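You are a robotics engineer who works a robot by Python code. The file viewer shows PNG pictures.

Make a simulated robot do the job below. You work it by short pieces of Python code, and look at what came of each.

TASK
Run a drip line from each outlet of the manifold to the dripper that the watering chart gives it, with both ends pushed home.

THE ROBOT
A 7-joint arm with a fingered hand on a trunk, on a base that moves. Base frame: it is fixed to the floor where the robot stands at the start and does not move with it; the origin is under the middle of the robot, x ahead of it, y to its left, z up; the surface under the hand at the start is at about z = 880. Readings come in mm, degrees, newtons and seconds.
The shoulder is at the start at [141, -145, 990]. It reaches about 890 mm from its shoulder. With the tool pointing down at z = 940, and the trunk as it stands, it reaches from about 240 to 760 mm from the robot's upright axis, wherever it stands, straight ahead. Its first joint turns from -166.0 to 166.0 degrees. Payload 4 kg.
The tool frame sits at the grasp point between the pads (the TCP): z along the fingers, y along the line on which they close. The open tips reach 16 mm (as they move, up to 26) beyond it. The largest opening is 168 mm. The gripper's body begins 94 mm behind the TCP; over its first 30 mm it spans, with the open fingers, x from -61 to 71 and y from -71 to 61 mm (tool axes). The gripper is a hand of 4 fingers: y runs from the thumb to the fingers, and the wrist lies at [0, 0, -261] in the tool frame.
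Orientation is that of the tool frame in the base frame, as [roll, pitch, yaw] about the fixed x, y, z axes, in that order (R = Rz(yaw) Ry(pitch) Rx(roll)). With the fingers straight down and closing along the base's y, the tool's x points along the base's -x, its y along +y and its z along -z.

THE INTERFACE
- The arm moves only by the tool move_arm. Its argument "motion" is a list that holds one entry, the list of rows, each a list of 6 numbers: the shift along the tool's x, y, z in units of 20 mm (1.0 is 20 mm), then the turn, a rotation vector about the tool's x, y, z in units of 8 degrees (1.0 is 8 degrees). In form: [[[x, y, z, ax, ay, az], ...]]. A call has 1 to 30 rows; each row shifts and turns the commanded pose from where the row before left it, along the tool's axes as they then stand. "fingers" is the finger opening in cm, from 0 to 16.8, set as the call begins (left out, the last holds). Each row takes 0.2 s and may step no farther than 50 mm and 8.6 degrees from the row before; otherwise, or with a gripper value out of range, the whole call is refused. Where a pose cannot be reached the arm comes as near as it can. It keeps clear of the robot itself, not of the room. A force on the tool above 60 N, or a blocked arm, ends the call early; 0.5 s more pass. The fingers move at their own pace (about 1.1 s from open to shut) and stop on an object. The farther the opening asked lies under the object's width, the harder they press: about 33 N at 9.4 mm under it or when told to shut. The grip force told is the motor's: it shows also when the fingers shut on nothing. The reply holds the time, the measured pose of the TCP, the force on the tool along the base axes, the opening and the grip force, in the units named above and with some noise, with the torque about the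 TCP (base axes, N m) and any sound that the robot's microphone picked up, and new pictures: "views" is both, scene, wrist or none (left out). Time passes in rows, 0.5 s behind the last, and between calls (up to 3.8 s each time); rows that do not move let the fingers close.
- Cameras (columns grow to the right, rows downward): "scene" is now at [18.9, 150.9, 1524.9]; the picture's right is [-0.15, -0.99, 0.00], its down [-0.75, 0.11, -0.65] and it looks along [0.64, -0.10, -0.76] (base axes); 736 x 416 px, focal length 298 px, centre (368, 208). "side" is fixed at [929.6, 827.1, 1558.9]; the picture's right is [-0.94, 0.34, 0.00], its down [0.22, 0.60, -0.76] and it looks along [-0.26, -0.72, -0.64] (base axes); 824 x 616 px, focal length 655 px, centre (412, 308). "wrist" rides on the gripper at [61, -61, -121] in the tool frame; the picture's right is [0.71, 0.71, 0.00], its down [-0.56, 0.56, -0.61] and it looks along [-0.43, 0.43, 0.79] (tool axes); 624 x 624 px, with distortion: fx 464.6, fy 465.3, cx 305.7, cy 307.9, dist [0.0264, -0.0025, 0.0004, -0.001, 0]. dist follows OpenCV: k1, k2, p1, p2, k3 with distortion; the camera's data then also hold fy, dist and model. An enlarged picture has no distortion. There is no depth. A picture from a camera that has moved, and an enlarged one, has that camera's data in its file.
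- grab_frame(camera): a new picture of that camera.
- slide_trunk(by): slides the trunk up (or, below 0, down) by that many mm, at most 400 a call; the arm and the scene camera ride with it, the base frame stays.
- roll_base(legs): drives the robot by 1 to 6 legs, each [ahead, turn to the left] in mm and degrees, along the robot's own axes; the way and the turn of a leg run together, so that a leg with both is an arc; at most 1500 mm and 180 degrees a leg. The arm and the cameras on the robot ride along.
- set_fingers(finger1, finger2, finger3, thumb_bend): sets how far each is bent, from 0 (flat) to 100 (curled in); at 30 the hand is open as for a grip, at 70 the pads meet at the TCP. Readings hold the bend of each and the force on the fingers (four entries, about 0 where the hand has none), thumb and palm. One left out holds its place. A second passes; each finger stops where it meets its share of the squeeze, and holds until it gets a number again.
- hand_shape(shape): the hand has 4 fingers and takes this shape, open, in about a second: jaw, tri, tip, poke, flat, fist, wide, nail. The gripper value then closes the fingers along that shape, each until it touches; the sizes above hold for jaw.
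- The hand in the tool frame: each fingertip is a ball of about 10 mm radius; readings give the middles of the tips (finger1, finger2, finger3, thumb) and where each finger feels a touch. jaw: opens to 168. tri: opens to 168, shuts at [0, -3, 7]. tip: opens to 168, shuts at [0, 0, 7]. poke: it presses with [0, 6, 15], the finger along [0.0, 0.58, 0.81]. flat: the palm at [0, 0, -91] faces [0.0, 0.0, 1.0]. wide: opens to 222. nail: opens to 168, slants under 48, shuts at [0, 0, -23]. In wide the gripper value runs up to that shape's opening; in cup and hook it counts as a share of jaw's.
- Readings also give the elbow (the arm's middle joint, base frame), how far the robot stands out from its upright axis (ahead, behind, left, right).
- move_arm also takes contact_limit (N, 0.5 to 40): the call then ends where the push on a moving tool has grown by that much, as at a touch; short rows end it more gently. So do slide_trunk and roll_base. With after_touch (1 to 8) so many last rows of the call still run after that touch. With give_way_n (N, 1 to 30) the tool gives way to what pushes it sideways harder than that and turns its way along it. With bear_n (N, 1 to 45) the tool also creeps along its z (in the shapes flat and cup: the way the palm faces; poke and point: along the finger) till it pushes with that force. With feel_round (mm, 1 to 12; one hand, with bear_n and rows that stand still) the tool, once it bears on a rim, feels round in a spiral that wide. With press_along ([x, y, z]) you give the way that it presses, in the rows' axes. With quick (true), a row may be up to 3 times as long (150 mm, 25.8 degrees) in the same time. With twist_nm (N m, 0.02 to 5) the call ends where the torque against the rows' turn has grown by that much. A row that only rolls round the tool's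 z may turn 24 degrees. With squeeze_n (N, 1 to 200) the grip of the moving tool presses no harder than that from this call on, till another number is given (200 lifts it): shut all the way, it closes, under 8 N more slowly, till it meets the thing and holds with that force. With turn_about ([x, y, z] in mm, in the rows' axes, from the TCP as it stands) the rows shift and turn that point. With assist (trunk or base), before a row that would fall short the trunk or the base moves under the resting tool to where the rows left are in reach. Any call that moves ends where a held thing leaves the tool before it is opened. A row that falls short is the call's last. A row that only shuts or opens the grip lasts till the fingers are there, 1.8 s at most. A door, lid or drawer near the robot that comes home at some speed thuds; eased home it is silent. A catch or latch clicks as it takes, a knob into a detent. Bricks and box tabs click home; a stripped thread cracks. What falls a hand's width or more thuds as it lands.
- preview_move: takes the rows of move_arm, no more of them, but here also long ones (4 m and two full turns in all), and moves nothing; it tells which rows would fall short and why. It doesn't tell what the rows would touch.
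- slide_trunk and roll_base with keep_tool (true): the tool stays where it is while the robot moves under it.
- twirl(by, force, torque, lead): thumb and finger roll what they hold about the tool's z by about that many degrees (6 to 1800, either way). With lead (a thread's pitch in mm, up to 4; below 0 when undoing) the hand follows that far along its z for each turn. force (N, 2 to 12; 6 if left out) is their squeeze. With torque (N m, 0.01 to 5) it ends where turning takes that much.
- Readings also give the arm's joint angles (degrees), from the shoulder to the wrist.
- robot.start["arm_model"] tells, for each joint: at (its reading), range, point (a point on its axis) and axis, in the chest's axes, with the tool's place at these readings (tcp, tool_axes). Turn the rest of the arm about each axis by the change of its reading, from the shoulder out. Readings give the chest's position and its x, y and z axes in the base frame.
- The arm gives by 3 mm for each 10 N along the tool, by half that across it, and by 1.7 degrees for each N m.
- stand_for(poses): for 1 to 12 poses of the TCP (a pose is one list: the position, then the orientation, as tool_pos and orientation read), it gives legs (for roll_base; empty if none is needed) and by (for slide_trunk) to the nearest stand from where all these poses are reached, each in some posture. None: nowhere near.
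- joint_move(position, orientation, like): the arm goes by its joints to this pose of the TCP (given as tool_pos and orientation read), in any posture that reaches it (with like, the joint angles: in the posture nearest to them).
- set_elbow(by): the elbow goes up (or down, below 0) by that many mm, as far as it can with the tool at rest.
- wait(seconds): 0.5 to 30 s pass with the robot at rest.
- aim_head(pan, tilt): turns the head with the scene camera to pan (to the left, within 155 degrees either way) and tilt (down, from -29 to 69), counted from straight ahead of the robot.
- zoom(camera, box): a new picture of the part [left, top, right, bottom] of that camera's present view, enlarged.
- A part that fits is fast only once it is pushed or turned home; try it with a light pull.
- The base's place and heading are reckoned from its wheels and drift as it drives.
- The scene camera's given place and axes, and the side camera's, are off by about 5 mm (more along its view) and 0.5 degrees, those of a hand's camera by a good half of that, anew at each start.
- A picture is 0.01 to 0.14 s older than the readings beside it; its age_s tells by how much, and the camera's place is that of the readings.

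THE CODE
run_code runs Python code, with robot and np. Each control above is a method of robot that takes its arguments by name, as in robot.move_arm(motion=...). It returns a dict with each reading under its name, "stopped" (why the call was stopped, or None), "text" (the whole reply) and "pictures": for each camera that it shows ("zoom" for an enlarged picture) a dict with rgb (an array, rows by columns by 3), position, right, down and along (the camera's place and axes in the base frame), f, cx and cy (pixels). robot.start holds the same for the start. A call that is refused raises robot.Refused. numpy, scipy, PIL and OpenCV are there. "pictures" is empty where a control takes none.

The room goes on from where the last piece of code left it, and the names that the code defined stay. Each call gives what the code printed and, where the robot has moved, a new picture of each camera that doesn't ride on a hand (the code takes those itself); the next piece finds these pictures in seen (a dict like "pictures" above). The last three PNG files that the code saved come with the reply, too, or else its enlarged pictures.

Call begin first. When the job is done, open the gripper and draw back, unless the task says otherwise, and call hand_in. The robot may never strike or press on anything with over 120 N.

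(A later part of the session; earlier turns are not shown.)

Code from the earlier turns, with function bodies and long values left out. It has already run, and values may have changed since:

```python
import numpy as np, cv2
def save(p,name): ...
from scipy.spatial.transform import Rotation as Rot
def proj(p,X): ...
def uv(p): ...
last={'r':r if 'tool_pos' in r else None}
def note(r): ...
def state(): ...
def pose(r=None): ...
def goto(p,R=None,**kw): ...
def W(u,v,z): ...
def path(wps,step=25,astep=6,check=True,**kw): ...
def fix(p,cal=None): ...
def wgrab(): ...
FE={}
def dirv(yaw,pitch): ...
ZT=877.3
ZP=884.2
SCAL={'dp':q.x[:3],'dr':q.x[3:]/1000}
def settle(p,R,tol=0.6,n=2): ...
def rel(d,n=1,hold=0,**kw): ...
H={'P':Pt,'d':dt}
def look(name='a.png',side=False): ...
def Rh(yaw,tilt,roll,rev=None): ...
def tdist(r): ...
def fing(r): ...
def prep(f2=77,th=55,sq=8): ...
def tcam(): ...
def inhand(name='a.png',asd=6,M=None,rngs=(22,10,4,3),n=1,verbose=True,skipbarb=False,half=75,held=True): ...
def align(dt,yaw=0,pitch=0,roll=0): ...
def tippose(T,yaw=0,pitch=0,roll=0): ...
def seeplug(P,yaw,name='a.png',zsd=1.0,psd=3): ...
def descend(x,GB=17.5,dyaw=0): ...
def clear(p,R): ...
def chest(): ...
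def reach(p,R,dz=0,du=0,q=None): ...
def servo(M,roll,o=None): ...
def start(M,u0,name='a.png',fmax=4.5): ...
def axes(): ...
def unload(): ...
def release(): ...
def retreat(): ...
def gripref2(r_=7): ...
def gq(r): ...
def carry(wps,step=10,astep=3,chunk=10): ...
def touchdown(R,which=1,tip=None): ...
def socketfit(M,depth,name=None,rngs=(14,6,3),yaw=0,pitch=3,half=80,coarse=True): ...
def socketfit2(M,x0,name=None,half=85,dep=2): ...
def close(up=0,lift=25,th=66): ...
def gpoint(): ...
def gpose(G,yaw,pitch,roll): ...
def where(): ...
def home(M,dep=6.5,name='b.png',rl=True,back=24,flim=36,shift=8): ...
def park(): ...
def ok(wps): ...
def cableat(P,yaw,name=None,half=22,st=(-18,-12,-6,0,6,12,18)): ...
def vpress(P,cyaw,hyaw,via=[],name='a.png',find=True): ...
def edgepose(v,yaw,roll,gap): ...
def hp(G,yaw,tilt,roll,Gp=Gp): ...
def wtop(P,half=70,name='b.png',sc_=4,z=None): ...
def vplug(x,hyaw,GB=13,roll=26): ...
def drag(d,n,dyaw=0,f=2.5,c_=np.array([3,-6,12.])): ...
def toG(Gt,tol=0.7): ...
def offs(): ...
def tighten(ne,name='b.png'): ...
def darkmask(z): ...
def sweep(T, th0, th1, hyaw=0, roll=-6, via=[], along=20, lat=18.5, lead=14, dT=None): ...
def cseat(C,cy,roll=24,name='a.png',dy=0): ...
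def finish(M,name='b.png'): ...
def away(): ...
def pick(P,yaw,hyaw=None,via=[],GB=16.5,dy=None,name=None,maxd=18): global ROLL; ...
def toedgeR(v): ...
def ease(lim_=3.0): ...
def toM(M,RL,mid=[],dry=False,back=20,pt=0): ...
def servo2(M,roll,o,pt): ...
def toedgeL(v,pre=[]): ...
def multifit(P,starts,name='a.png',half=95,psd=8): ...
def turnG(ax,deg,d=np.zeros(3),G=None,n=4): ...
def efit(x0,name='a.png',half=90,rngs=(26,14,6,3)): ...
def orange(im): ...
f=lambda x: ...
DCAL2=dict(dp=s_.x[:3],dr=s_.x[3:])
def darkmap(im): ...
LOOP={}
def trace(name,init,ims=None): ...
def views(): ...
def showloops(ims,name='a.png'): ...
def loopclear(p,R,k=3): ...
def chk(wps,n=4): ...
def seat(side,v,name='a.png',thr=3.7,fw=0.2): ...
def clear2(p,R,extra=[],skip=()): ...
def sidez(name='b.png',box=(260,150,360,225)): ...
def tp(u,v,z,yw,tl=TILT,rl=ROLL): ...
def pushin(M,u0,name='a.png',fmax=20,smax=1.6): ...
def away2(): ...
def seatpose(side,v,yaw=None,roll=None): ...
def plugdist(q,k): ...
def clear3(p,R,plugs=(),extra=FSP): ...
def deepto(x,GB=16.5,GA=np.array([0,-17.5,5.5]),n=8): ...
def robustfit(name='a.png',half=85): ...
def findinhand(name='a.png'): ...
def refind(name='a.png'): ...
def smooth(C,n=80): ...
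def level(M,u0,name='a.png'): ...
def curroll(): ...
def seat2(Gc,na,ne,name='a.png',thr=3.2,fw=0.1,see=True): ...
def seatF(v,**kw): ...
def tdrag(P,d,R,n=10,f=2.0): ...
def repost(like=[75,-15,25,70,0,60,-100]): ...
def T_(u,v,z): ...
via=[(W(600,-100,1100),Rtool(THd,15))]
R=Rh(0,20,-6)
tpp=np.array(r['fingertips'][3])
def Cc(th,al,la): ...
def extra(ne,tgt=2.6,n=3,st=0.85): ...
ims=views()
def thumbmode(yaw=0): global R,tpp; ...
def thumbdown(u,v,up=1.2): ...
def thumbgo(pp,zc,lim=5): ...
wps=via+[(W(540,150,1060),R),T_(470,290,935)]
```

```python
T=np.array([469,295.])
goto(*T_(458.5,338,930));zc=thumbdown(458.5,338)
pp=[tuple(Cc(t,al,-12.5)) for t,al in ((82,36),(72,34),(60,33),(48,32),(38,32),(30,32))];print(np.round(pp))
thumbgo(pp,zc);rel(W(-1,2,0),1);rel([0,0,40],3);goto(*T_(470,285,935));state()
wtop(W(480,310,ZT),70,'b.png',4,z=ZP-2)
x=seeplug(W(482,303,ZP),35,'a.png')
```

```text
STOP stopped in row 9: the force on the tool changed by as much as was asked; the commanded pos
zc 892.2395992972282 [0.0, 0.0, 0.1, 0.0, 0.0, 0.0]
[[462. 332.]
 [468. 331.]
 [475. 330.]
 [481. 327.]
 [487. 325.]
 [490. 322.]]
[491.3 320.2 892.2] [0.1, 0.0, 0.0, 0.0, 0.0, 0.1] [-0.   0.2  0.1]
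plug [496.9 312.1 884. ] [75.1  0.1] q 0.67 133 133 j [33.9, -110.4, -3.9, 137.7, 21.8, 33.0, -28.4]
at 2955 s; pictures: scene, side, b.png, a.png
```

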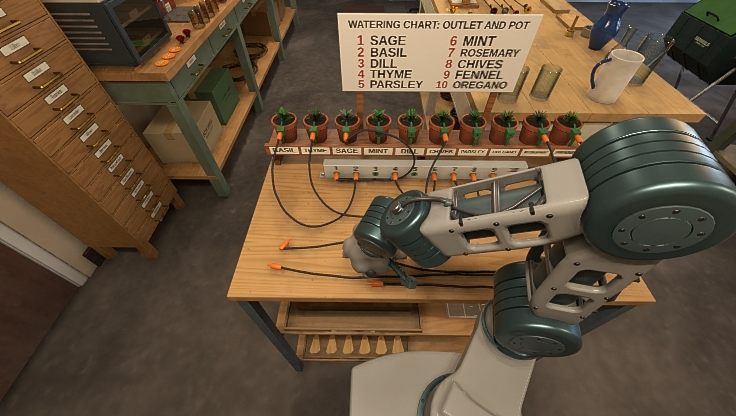

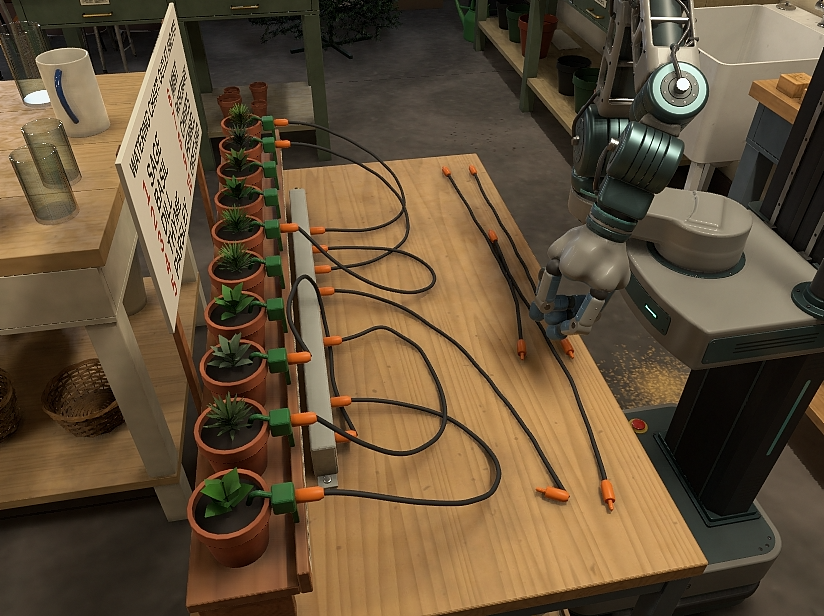

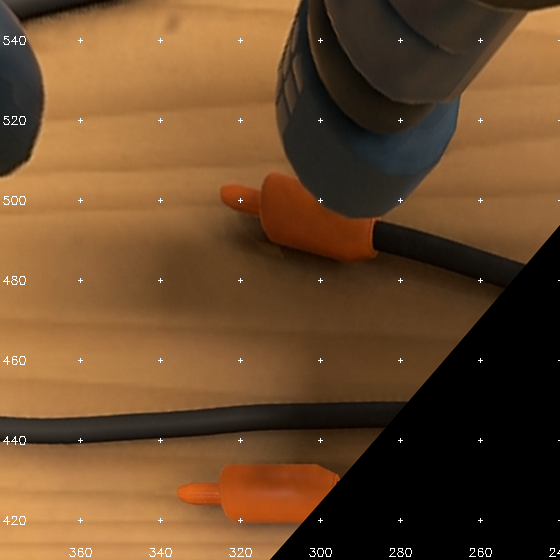

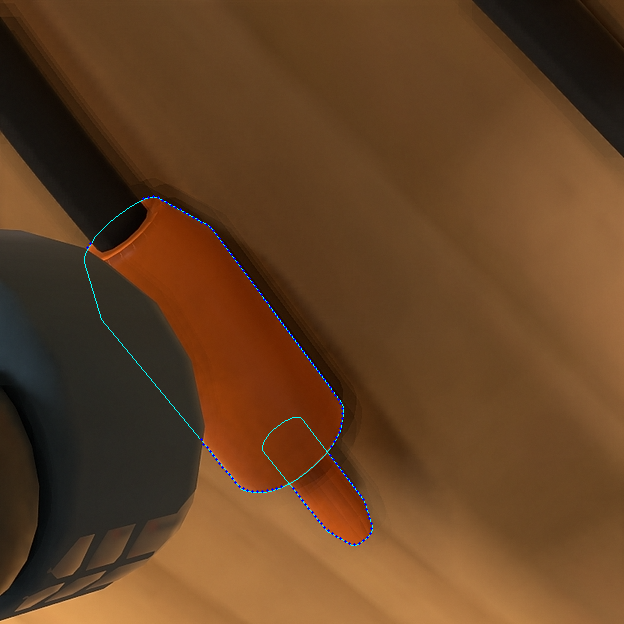

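```python
goto(*T_(472,305,930));zc=thumbdown(472,305)
thumbgo([(500,298)],zc);rel(W(-2,0,0),1);rel([0,0,40],3);goto(*T_(490,280,935));state()
wtop(W(500,300,ZT),70,'b.png',4,z=ZP-2)
x=seeplug(W(515,295,ZP),72,'a.png')
```

```text
STOP stopped in row 9: the force on the tool changed by as much as was asked; the commanded pos
zc 893.7426460884553 [0.0, 0.1, 0.0, 0.1, 0.0, 0.1]
[499.9 298.5 894.1] [0.0, 0.0, 0.0, 0.1, 0.1, 0.0] [0.4 1.  0.7]
plug [520.9 306.3 884.7] [69.4  0.6] q 0.68 124 125 j [33.5, -105.1, -3.9, 137.6, 20.1, 32.0, -32.4]
at 2965 s; pictures: scene, side, b.png, a.png
```

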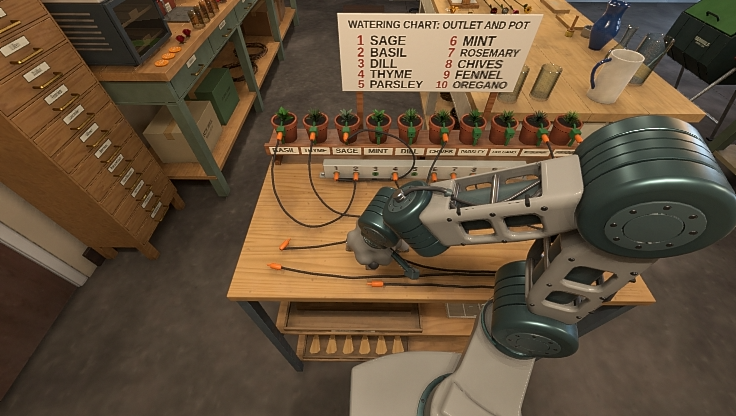

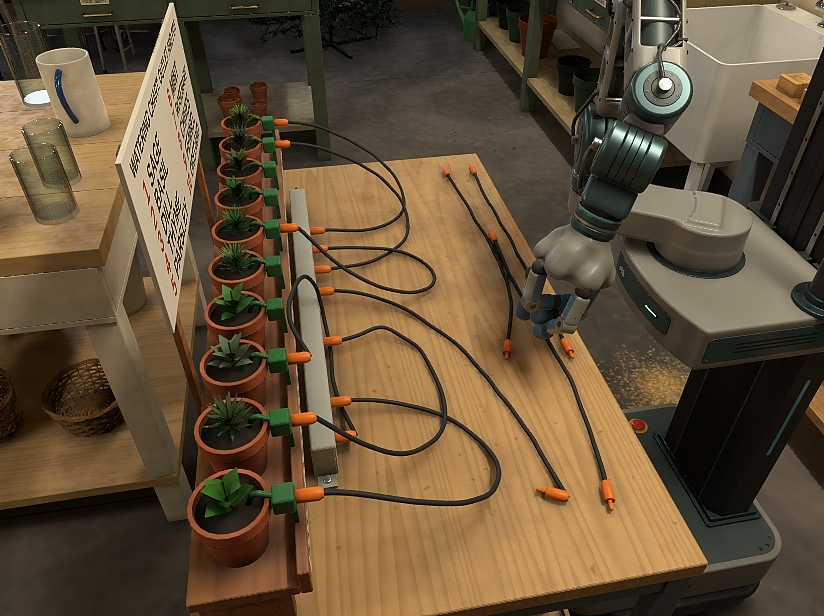

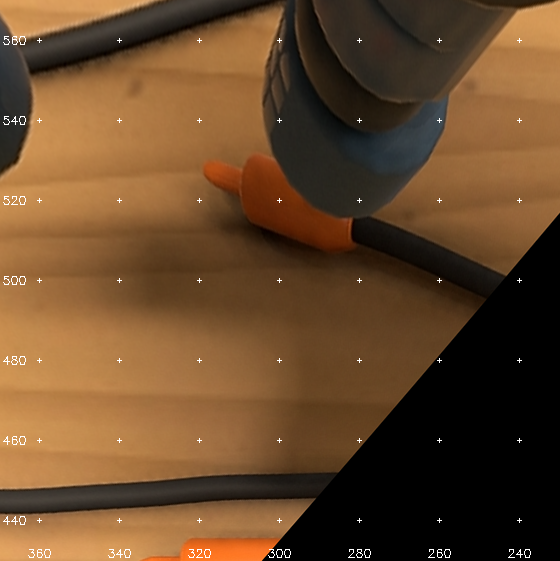

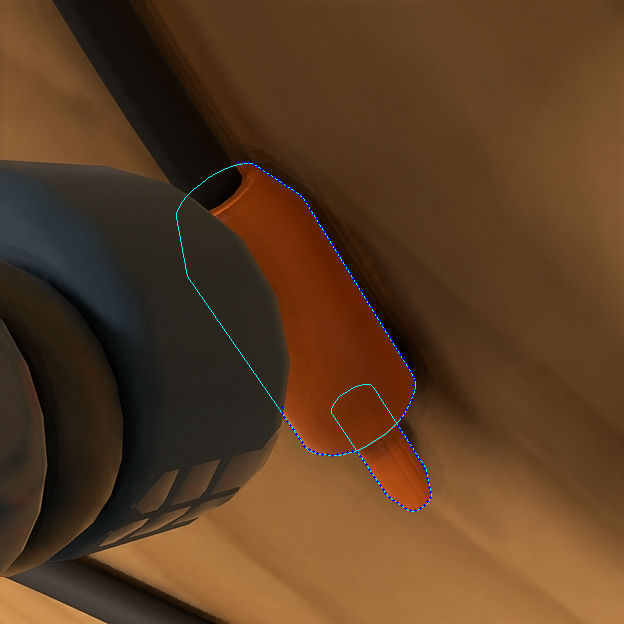

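```python
rel([0,0,20],2);prep(78,56,8)
def pick2(P,yaw,hyaw,via=[],GB=16.8,**kw):
    try: return pick(P,yaw,hyaw,via=via,name='a.png',GB=GB,**kw)
    except RuntimeError as e:
        if 'no grip' not in str(e) or not tdist(last['r']): raise
        r=note(robot.set_fingers(thumb_bend=66));r=state();fing(r)
        if r['finger forces'][4]<4: raise
        r=rel([0,0,20],4);fing(r);o=findinhand('a.png');where();print('offs',offs());return o
o=pick2(W(516,294,ZP),69,61)
for v in (75,60,45):
    wps=[gpose(W(560,200,950),65,0,24),gpose(W(640,80,975),66,0,26),gpose(W(725,v+5,960),68,0,33),gpose(W(783,v,952),76,0,45)]
    print(v);chk(wps)
```

```text
plug [521.3 306.4 884.3] [69.2  0.4] q 0.87 156 156 j [42.9, -124.1, 2.6, 143.4, 34.1, 18.4, -80.1]
dy -8 (254.5, (0, -58, -45), 'manifold') OK
STOP stopped in row 14: the force on the tool changed by as much as was asked; the commanded po
err [ 0.8 -0.5  4.5] [0.1, 1.4, 0.0, 0.1, 0.0, 0.0]
b 78.0 56.0 tips [-5.4, -4.9] [-38.9, 6.9] ff 1.4 0.0 touch [[4.3, 0.9, -3.0], None] None F [0.  0.  0.3]
b 77.0 63.0 tips [-3.6, -3.2] [-28.6, 10.1] ff 2.4 8.0 touch [[-2.7, -6.8, 2.3], [4.0, -28.6, 15.7]] 26.5 F [ 1.5 -2.3  6.2]
b 76.0 64.0 tips [-1.7, -3.1] [-25.6, 8.5] ff 6.0 6.2 touch [[-2.0, -7.1, 3.9], [1.0, -18.8, 6.8]] 12.4 F [-0.6  0.2  0. ]
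gq [-5.4  7. ]
fit 80 80 tries 19 yaw,pitch [62.   2.4] G [  0.  -11.7  10.4] GB 14.0 offs 7.8 d [-0.94, 0.18, 0.31]
  f2 [501.1 299.5 912.4] th [524.8 287.4 912.8] G [515.9 295.4 905.5] [  0.  -11.7  10.4]
offs 7.8
75
    ((43.4, (0, 46, -38), 'table'), (54, 'c6', (0, -24, 11)))
    ((83.1, (0, 46, -38), 'table'), (62, 'c8', (0, -24, 11)))
    ((75.9, (0, 46, -38), 'table'), (55, 'c7', (0, -24, 11)))
    ((37.1, (-16, 0, -25), 'manifold'), (28, 'c8', (-40, 0, -42)))
OK
60
    ((43.4, (0, 46, -38), 'table'), (54, 'c6', (0, -24, 11)))
    ((83.1, (0, 46, -38), 'table'), (62, 'c8', (0, -24, 11)))
    ((75.9, (0, 46, -38), 'table'), (56, 'c7', (0, -24, 11)))
    ((37.1, (-16, 0, -25), 'manifold'), (35, 'c7', (0, 20, -20)))
OK
45
    ((43.4, (0, 46, -38), 'table'), (54, 'c6', (0, -24, 11)))
    ((83.1, (0, 46, -38), 'table'), (62, 'c8', (0, -24, 11)))
    ((75.9, (0, 46, -38), 'table'), (60, 'c7', (0, -24, 11)))
    ((37.1, (-16, 0, -25), 'manifold'), (35, 'c7', (0, 46, -38)))
OK
at 2983 s; pictures: scene, side, a.png
```

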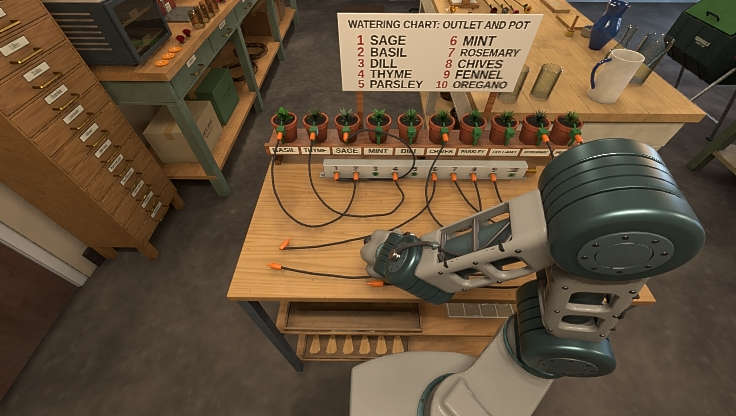

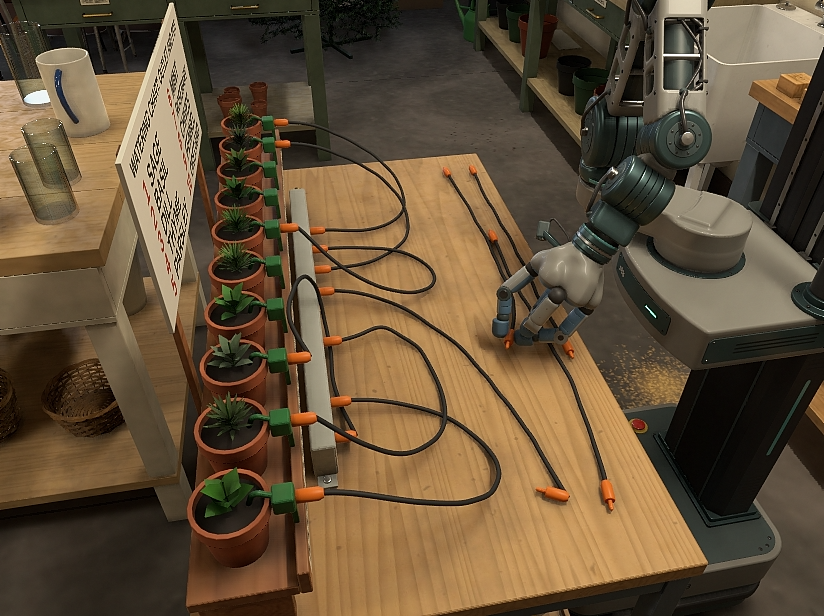

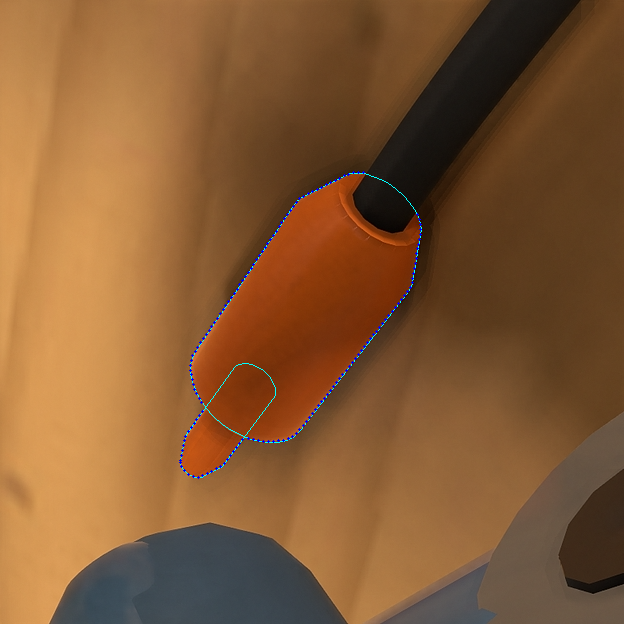

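```python
v=60
wps=[gpose(W(560,265,960),64,0,25),gpose(W(650,175,1005),66,0,27),gpose(W(715,75,995),68,0,32),gpose(W(755,v,962),72,0,39),gpose(W(783,v,952),76,0,45)]
if chk(wps):
    carry(wps);sidez('c.png',(240,140,560,380))
```

```text
((45.6, (0, 46, -38), 'table'), (51, 'c6', (0, -24, 11)))
    ((96.8, (0, 46, -38), 'table'), (72, 'c8', (0, -24, 11)))
    ((105.9, (0, -58, -45), 'drip'), (62, 'c8', (0, -24, 11)))
    ((64.5, (-16, 0, -25), 'manifold'), (53, 'c7', (0, -2, -3)))
    ((37.1, (-16, 0, -25), 'manifold'), (35, 'c7', (0, 20, -20)))
OK
  c [583.5 274.9 967.1] ff 5.7 6.0 13.5 [-5.4  5. ] F [ 0.   0.3 -0.8]
  c [648.6 209.2 997.8] ff 5.6 5.9 13.3 [-5.   5.2] F [-0.  -0.5 -0.5]
  c [701.5 132.8 998.9] ff 5.5 5.7 12.7 [-5.4  5.1] F [0.4 0.9 1. ]
  c [761.5  84.3 962.1] ff 5.6 5.8 12.6 [-6.4  5. ] F [-0.2 -0.6  0. ]
  c [789.5  84.2 953.8] ff 5.7 5.6 11.4 [-5.5  5.9] F [-0.8  0.1 -0.4]
at 2994 s; pictures: scene, side, c.png
```

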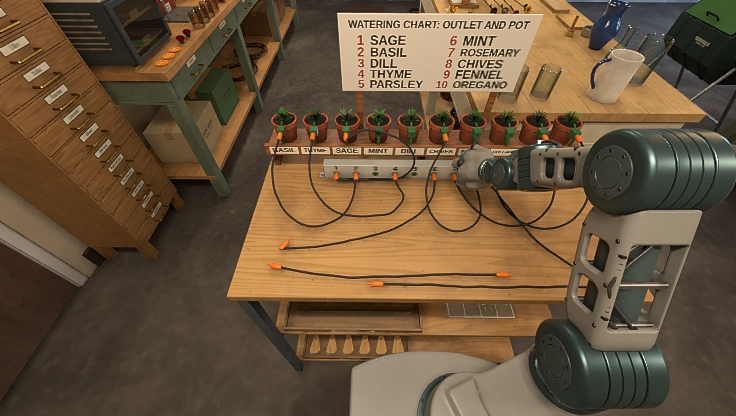

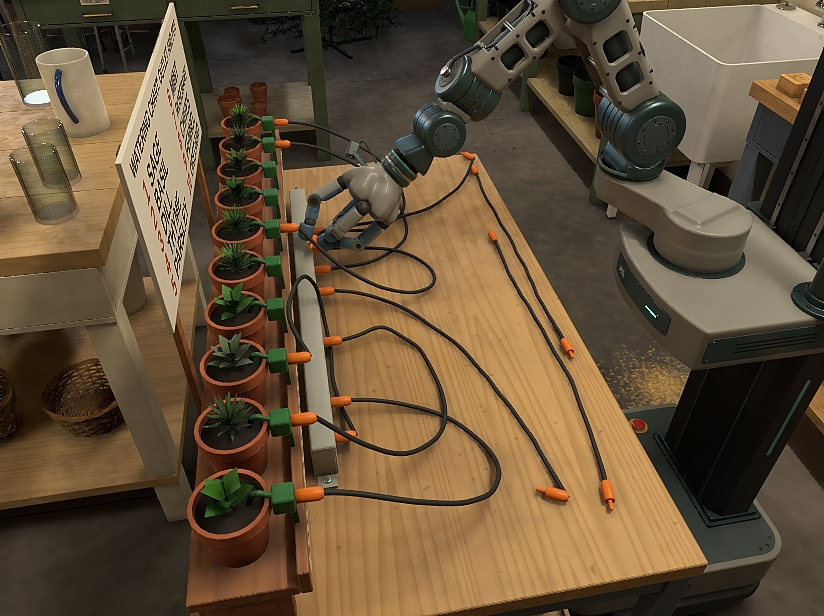

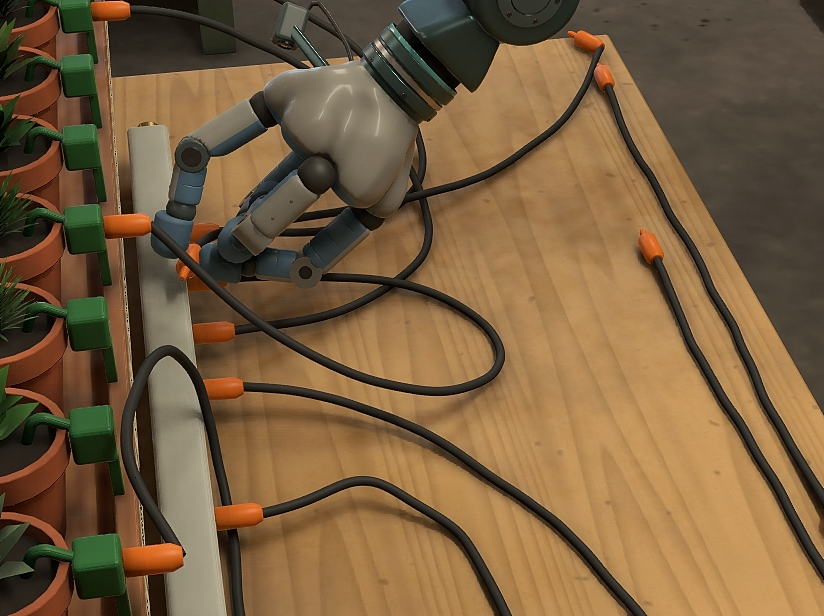

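```python
ne=seat(1,v,thr=4.2,fw=0.0)
```

```text
inhand tip [-25.5  -9.8  17.2] yaw,pitch [74.3  9.1] GB 16.3 G-c [1.2 1.7 4.8] n 101 100
STOP stopped in row 9: the force on the tool changed by as much as was asked; the commanded pos
b 76.0 64.0 tips [-2.5, -2.6] [-24.7, 8.9] ff 6.1 5.8 touch [[3.3, -5.4, 4.9], [-0.8, -18.2, 8.3]] 13.9 F [-1.5  0.3 -1. ]
  f2 [769.3  60.8 944.6] th [792.1  54.9 953. ] G [785.2  59.8 941.9] [  0.  -11.   11.2]
fit 93 94 tries 1 yaw,pitch [74.8 10.9] G [  0.  -13.1   9.1] GB 14.9 offs 7.1 d [-0.98, 0.03, 0.2]
    [  0.  -13.1   9.1] 7.1 14.9 93 [74.8 10.9] ff 5.4 4.1 [-3.6 -0.1  5.4]
    [  0.  -13.9   8.1] 6.2 15.1 112 [74.9 11. ] ff 5.6 3.1 [-3.8 -0.8  5.1]
    [  0.  -14.4   7.4] 5.4 15.3 114 [75.  11.1] ff 6.1 3.4 [-4.5  0.6  5.6]
    [  0.  -14.8   6.7] 4.6 15.5 117 [75.3 11.7] ff 6.6 3.6 [-4.8  0.9  5.5]
    [  0.  -14.9   6.6] 4.4 15.5 118 [75.4 11.9] ff 6.6 3.6 [-5.1  0.6  5.2]
STOP stopped in row 3: the held thing left the tool; the commanded pose is now the measured one
fit 100 100 tries 1 yaw,pitch [64.4 15.2] G [  0.  -17.4  -1.7] GB 18.3 offs -5.3 d [-0.95, -0.15, 0.27]
    [  0.  -17.4  -1.7] -5.3 18.3 100 [64.4 15.2] ff 1.0 2.6 [-0.3 -0.6  1.3]
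at 3013 s; pictures: scene, side, a.png
```

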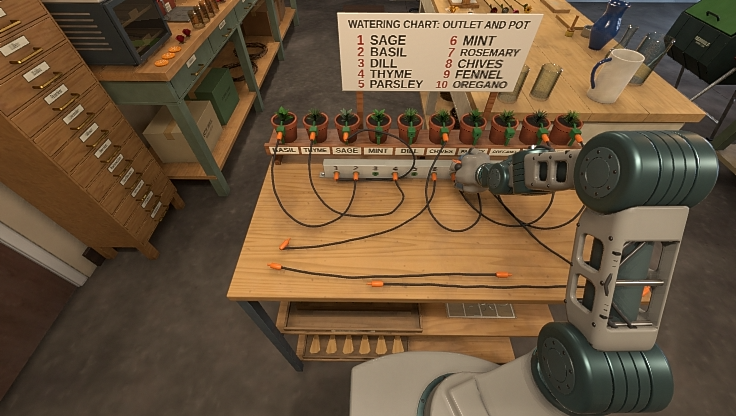

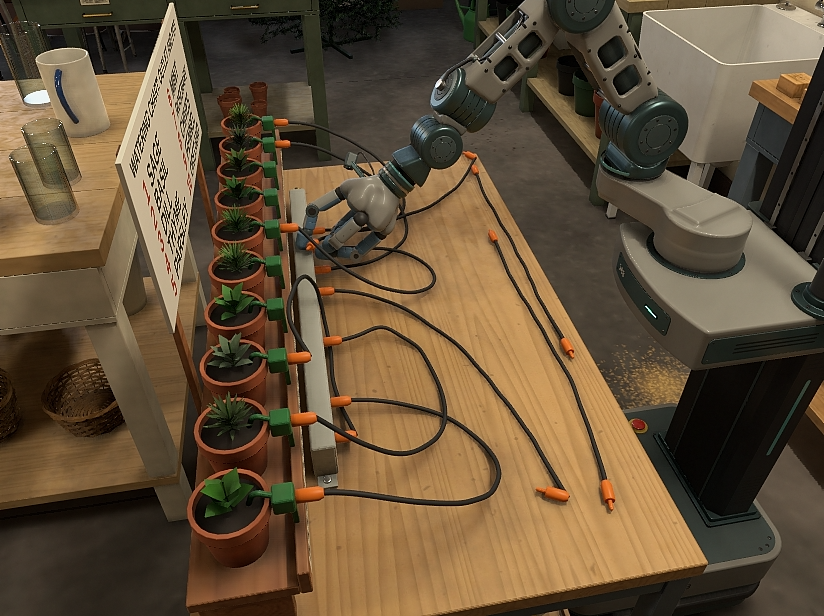

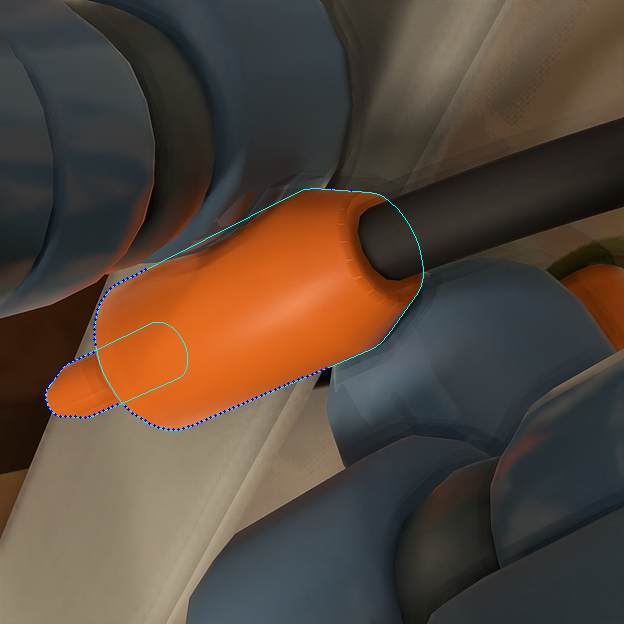

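```python
r=state();fing(r);where();print(r['finger forces'],offs())
sidez('c.png',(280,205,360,265))
```

```text
b 76.0 63.0 tips [-2.5, -2.4] [-27.9, 8.6] ff 0.8 1.8 touch [[1.8, -11.0, -3.6], [1.1, -23.7, 9.2]] 18.0 F [-0.4  0.7  1.1]
  f2 [772.8  61.9 934.4] th [797.2  54.5 945.2] G [782.7  57.1 944.5] [  0.  -17.4  -1.7]
[0.1, 0.8, 0.0, 0.0, 1.8, 0.0] -5.3
at 3013 s; pictures: scene, side, c.png
```

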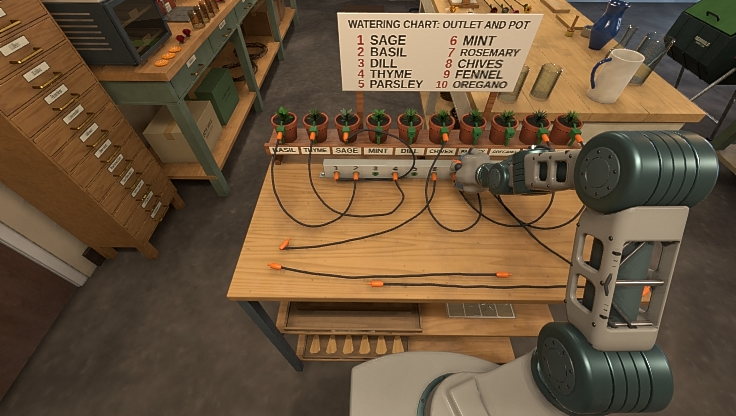

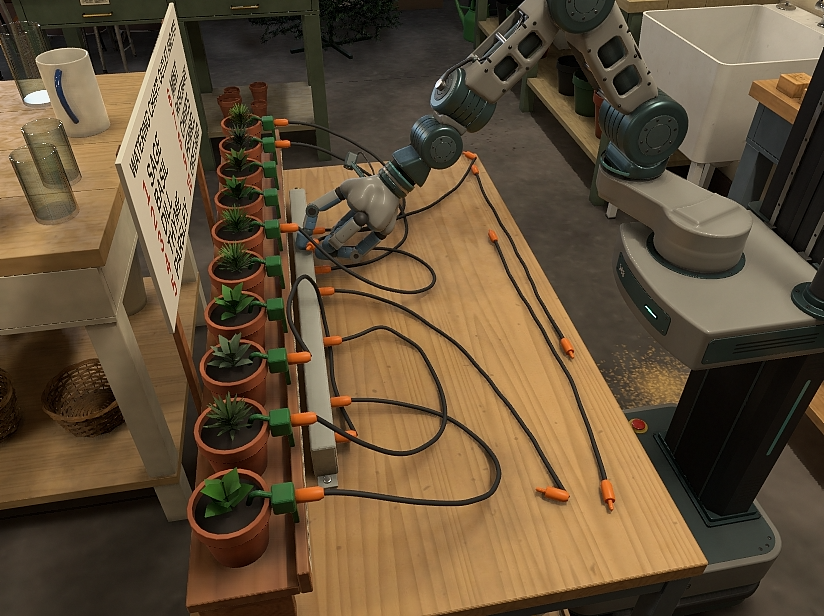

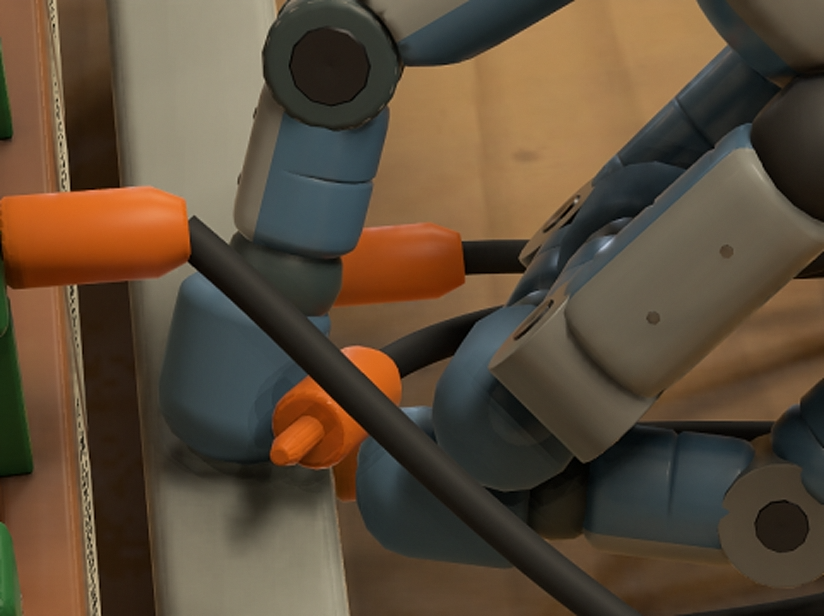

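```python
def fitnow(name=None):
    try: o=inhand(name,verbose=False,rngs=(16,7,3),held=False)
    except RuntimeError: o=dict(nq=0)
    if o['nq']<70: o=refind(name)
    r=last['r'];print('   G',gpoint()[0],'offs',offs(),'GB',round(gpoint()[1],1),o['nq'],o['x'][3:],'b',r['bend'][1],r['bend'][3],r['fingertips'][1][1:],r['fingertips'][3][1:],'ff',r['finger forces'][1],r['finger forces'][4],uv(np.array(r['contact_force'])));return o
r=rel(3.5*ne,2,hold=1);o=fitnow()
r=note(robot.set_fingers(thumb_bend=62));o=fitnow('a.png');where()
```

```text
G [  0.  -17.5  -1.7] offs -5.3 GB 18.3 121 [64.6 15.2] b 76.0 64.0 [-2.5, -2.4] [-27.9, 8.6] ff 0.9 1.0 [-0.6 -0.3 -1.2]
fit 31 53 tries 10 yaw,pitch [45.5 -0. ] G [  0.  -17.   -3.1] GB 12.2 offs -5.6 d [-0.75, -0.2, 0.63]
   G [  0.  -17.   -3.1] offs -5.6 GB 12.2 31 [45.5 -0. ] b 76.0 62.0 [-1.8, -2.9] [-32.2, 8.7] ff 0.0 0.0 [ 0.7 -0.5  0.1]
  f2 [769.6  61.7 938.7] th [797.6  52.6 952.5] G [779.   56.3 949.4] [  0.  -17.   -3.1]
at 3017 s; pictures: scene, side, a.png
```

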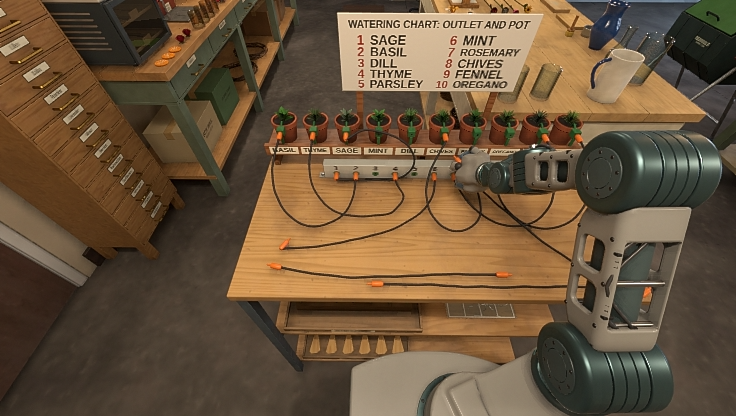

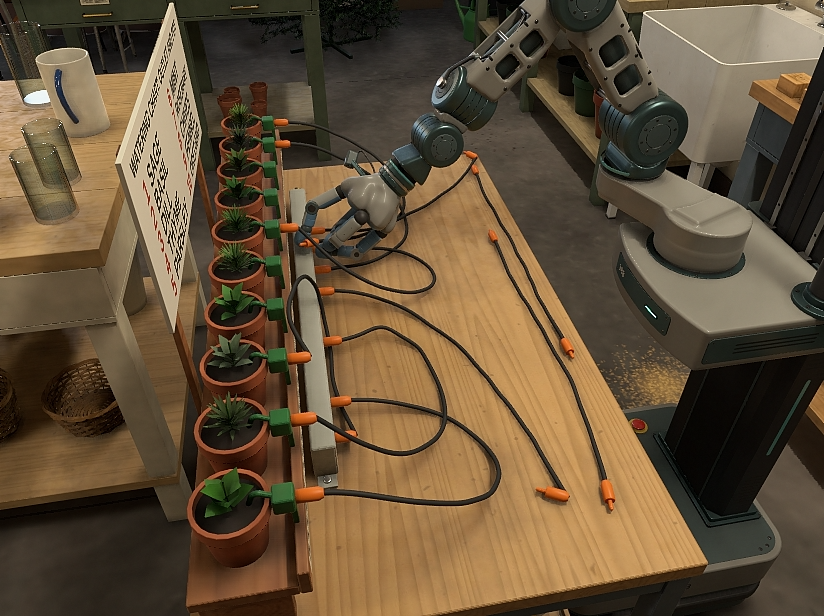

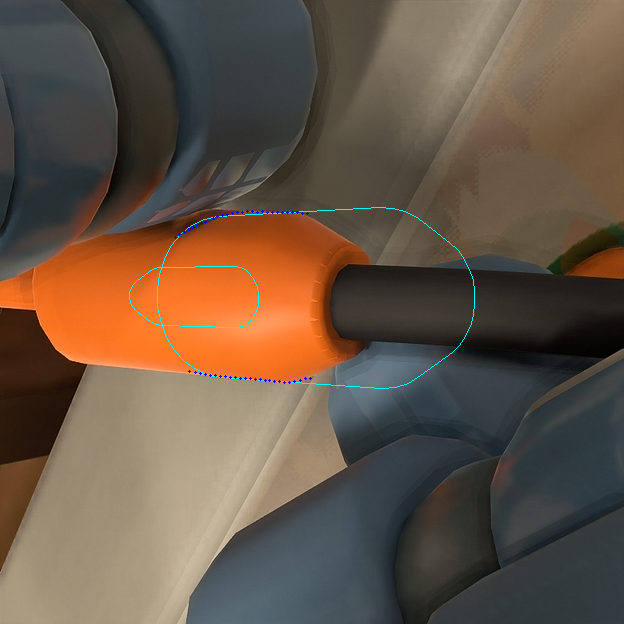

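```python
w=wgrab();save(w['rgb'],'a.png')
zs=sidez('c.png',(280,205,360,265))
s=robot.grab_frame(camera='scene')['pictures']['scene']
c=proj(s,W(785,60,945));zz=robot.zoom(camera='scene',box=[float(c[0]-50),float(c[1]-28),float(c[0]+50),float(c[1]+28)])['pictures']['zoom'];save(zz['rgb'],'b.png')
```

```text
at 3017 s; pictures: a.png, c.png, b.png
```

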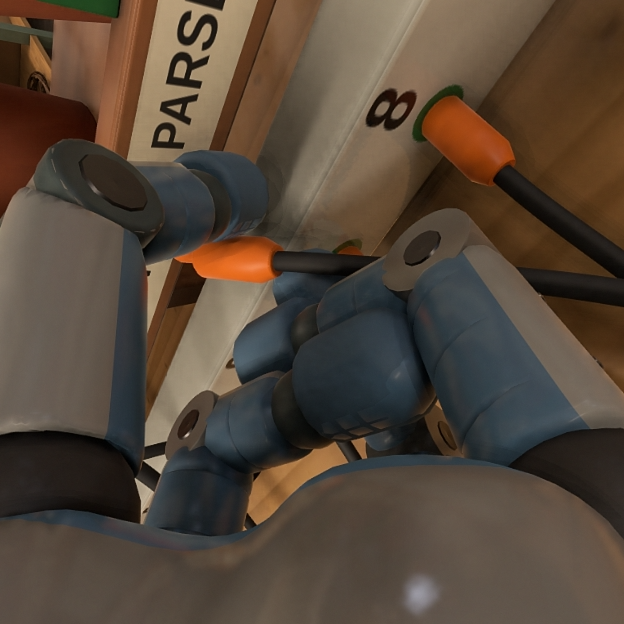

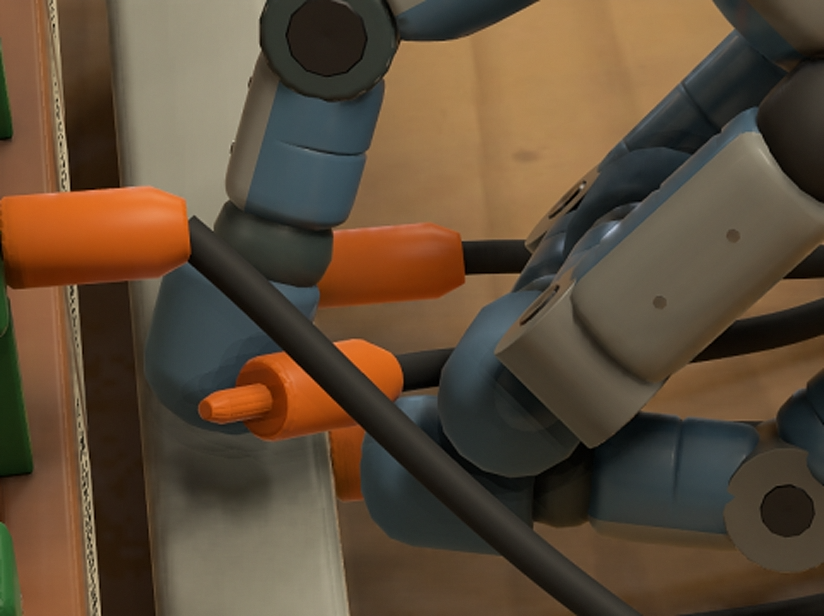

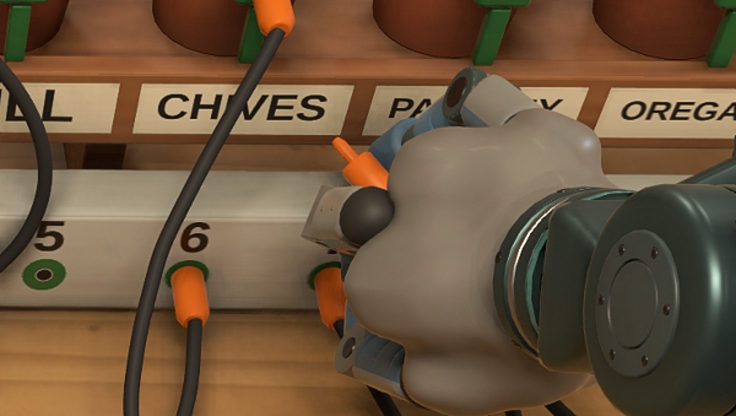

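```python
def ray(c,px):
    d=c['along']+c['right']*(px[0]-c['cx'])/c['f']+c['down']*(px[1]-c['cy'])/c['f'];return np.array(c['position'],float),d/np.linalg.norm(d)
def tri(rs):
    A=sum(np.eye(3)-np.outer(d,d) for p,d in rs);b=sum((np.eye(3)-np.outer(d,d))@p for p,d in rs);return np.linalg.solve(A,b)
zsf=fix(zs,DCAL2);zzf=fix(zz,SCAL)
for c in (zsf,zzf):
    for k in ('along','right','down'): c[k]=np.array(c[k],float)
wf=fix(w)
for k in ('along','right','down'): wf[k]=np.array(wf[k],float)
tip=tri([ray(zsf,(200,410)),ray(zzf,(337,141))]);tail=tri([ray(zsf,(398,372)),ray(wf,(274,261))]);print(uv(tip),uv(tail),np.linalg.norm(tip-tail))
d=uv(tip-tail);yw=np.degrees(np.arctan2(d[1],d[0]));pc=np.degrees(np.arcsin(d[2]/np.linalg.norm(d)));print(yw,pc)
x0=np.r_[tail+27*dirv(yw,pc),yw,pc];x=efit(x0,'a.png',half=90)
```

```text
[804.1  77.6 959.7] [774.4  55.  949.3] 38.75808799539257
37.26206406279293 15.527429287111627
  f2 [769.6  61.7 938.7] th [797.6  52.6 952.5] G [778.9  56.4 949. ] [  0.  -16.6  -3. ]
[796.1  71.8 956.7] [39.7 19.9] 106 GB 23.4879737589196 offs -5.4
at 3018 s; pictures: scene, side, a.png
```

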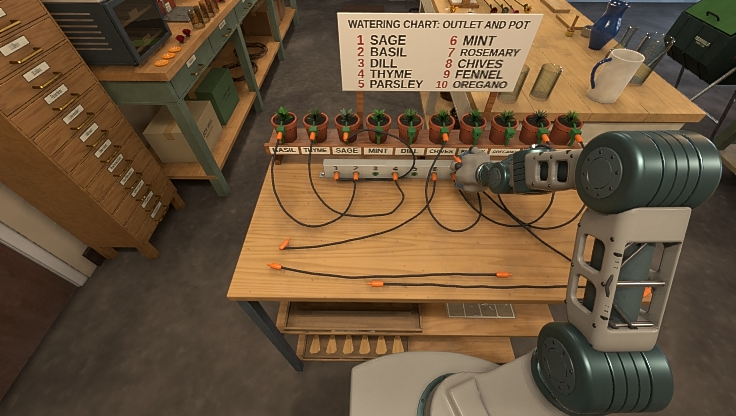

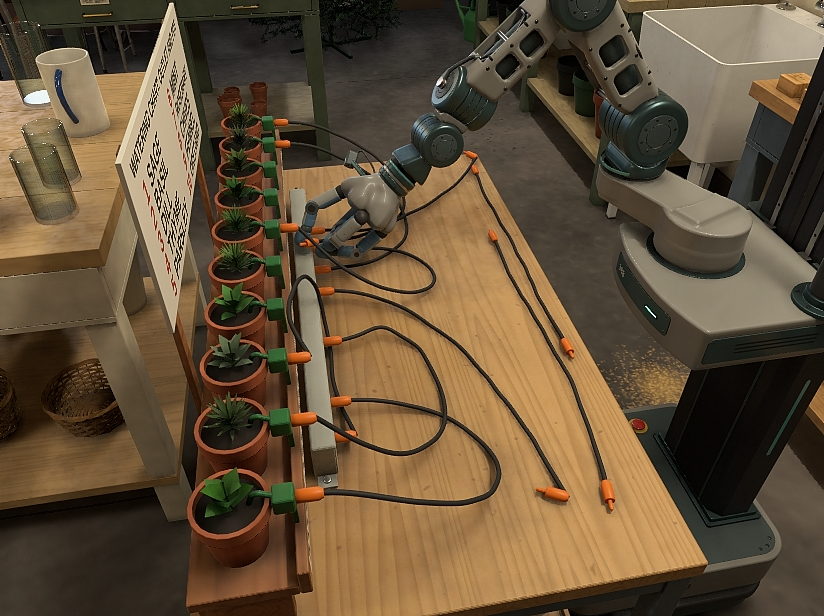

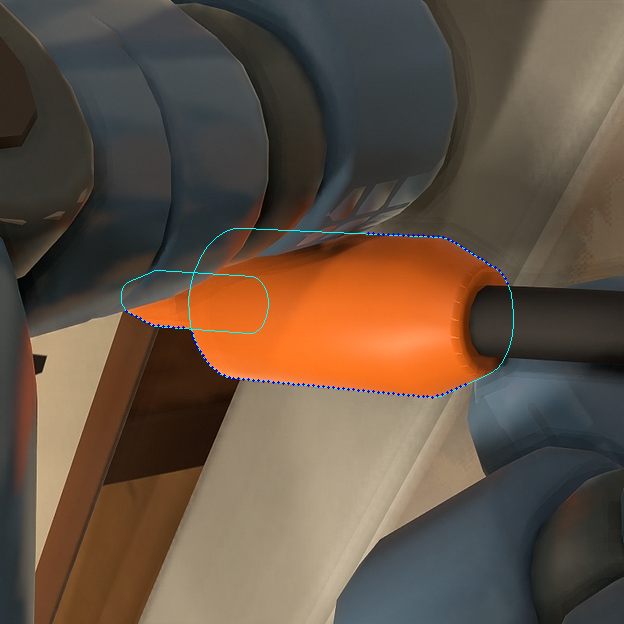

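```python
dn=np.array([-0.97,0.06,0.24]);dn/=np.linalg.norm(dn)
def handfor(G,yaw,pitch,roll,GA=np.array([0,-17.5,2.5])):
    R_=align(dn,yaw,pitch,roll);return G-R_@GA,R_
r=state();ft=np.array(r['fingertips'])
for yaw,pc,rl in ((45,18,42),(45,18,35),(50,15,42),(42,18,45)):
    for Gz in (949,945):
        p_,R_=handfor(W(784.5,62,Gz),yaw,pc,rl)
        print(yaw,pc,rl,Gz,'f2',uv(p_+R_@ft[1]),'th',uv(p_+R_@ft[3]),clear(p_,R_),loopclear(p_,R_,2),ok([(p_,R_)]))
```

```text
45 18 42 949 f2 [775.1  74.1 942.7] th [794.3  50.6 954.3] (20.9, (-16, 0, -25), 'manifold') [(16, 'c8', (-40, 0, -42)), (25, 'c6', (0, 46, -38))] OK
45 18 42 945 f2 [775.1  74.1 938.7] th [794.3  50.6 950.3] (17.7, (-16, 0, -25), 'manifold') [(17, 'c8', (-40, 0, -42)), (22, 'c6', (0, 46, -38))] OK
45 18 35 949 f2 [774.2  74.2 944.5] th [795.1  50.6 952.6] (23.8, (-16, 0, -25), 'manifold') [(17, 'c8', (-40, 0, -42)), (32, 'c7', (0, 20, -20))] OK
45 18 35 945 f2 [774.2  74.2 940.5] th [795.1  50.6 948.6] (20.5, (-16, 0, -25), 'manifold') [(18, 'c8', (-40, 0, -42)), (29, 'c7', (0, -2, -3))] OK
50 15 42 949 f2 [773.8  73.  942.6] th [795.5  51.7 954.4] (21.8, (-16, 0, -25), 'manifold') [(18, 'c8', (-40, 0, -42)), (27, 'c7', (0, 20, -20))] OK
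50 15 42 945 f2 [773.8  73.  938.6] th [795.5  51.7 950.4] (18.7, (-16, 0, -25), 'manifold') [(19, 'c8', (-40, 0, -42)), (23, 'c7', (0, 20, -20))] OK
42 18 45 949 f2 [776.1  74.5 941.9] th [793.3  50.2 955.1] (18.7, (-16, 0, -25), 'manifold') [(13, 'c8', (-40, 0, -42)), (20, 'c6', (0, 46, -38))] OK
42 18 45 945 f2 [776.1  74.5 937.9] th [793.3  50.2 951.1] (15.5, (-16, 0, -25), 'manifold') [(15, 'c8', (-40, 0, -42)), (16, 'c6', (0, 46, -38))] OK
at 3018 s; pictures: scene, side
```

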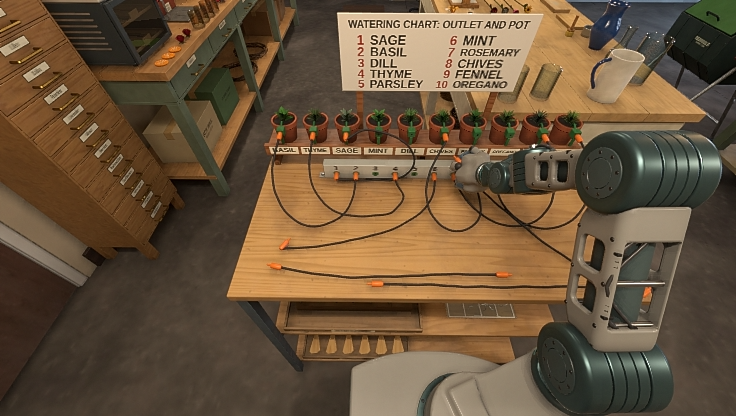

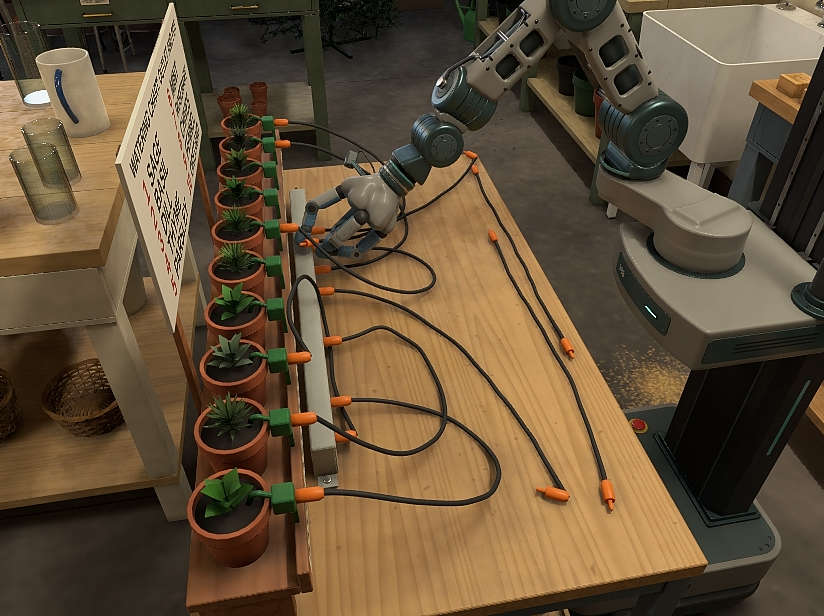

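```python
p1,R1=handfor(W(784.5,62,947),46,18,38);p0,R0_=pose();GA=np.array([0,-17.5,2.5])
rv=Rot.from_matrix(R1@R0_.T).as_rotvec();c0=p0+R0_@GA;c1=p1+R1@GA
for t in (0.33,0.66,1.0):
    Rt=Rot.from_rotvec(rv*t).as_matrix()@R0_;pt_=c0+(c1-c0)*t-Rt@GA
    r=path([(pt_,Rt)],step=4,astep=2,contact_limit=4);state()
    x=efit(x,'a.png',half=90);print(last['r']['finger forces'],np.round(H['d'],2))
sidez('c.png',(280,205,360,265))
```

```text
f2 [771.6  65.3 940.7] th [797.9  51.1 953.6] G [782.8  57.8 948.9] [  0.  -17.3   0.2]
[798.2  72.2 955.5] [39.  19.1] 111 GB 22.124591338760304 offs -2.6
[0.0, 0.2, 0.0, 0.0, 0.2, 0.1] [-0.8 -0.3  0.4]
  f2 [771.2  70.1 939.9] th [795.1  51.2 951.1] G [782.9  60.2 946.2] [  0.  -17.5   2.3]
[800.   73.9 953.4] [37.3 19.7] 110 GB 21.429963247348073 offs -0.8
[0.0, 0.2, 0.0, 0.1, 0.1, 0.0] [-0.9 -0.2  0.3]
STOP stopped in row 5: the force on the tool changed by as much as was asked; the commanded pose now lies on the row's line, as far along as the tool got
  f2 [773.1  72.5 940.6] th [794.5  50.2 950.7] G [784.5  61.  945.3] [  0.  -17.4   3.7]
[799.3  73.3 951.4] [36.5 19.7] 116 GB 21.402718236454092 offs 0.6
[0.0, 3.3, 0.0, 0.0, 0.1, 0.0] [-0.9 -0.1  0.3]
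at 3026 s; pictures: scene, side, a.png, c.png
```

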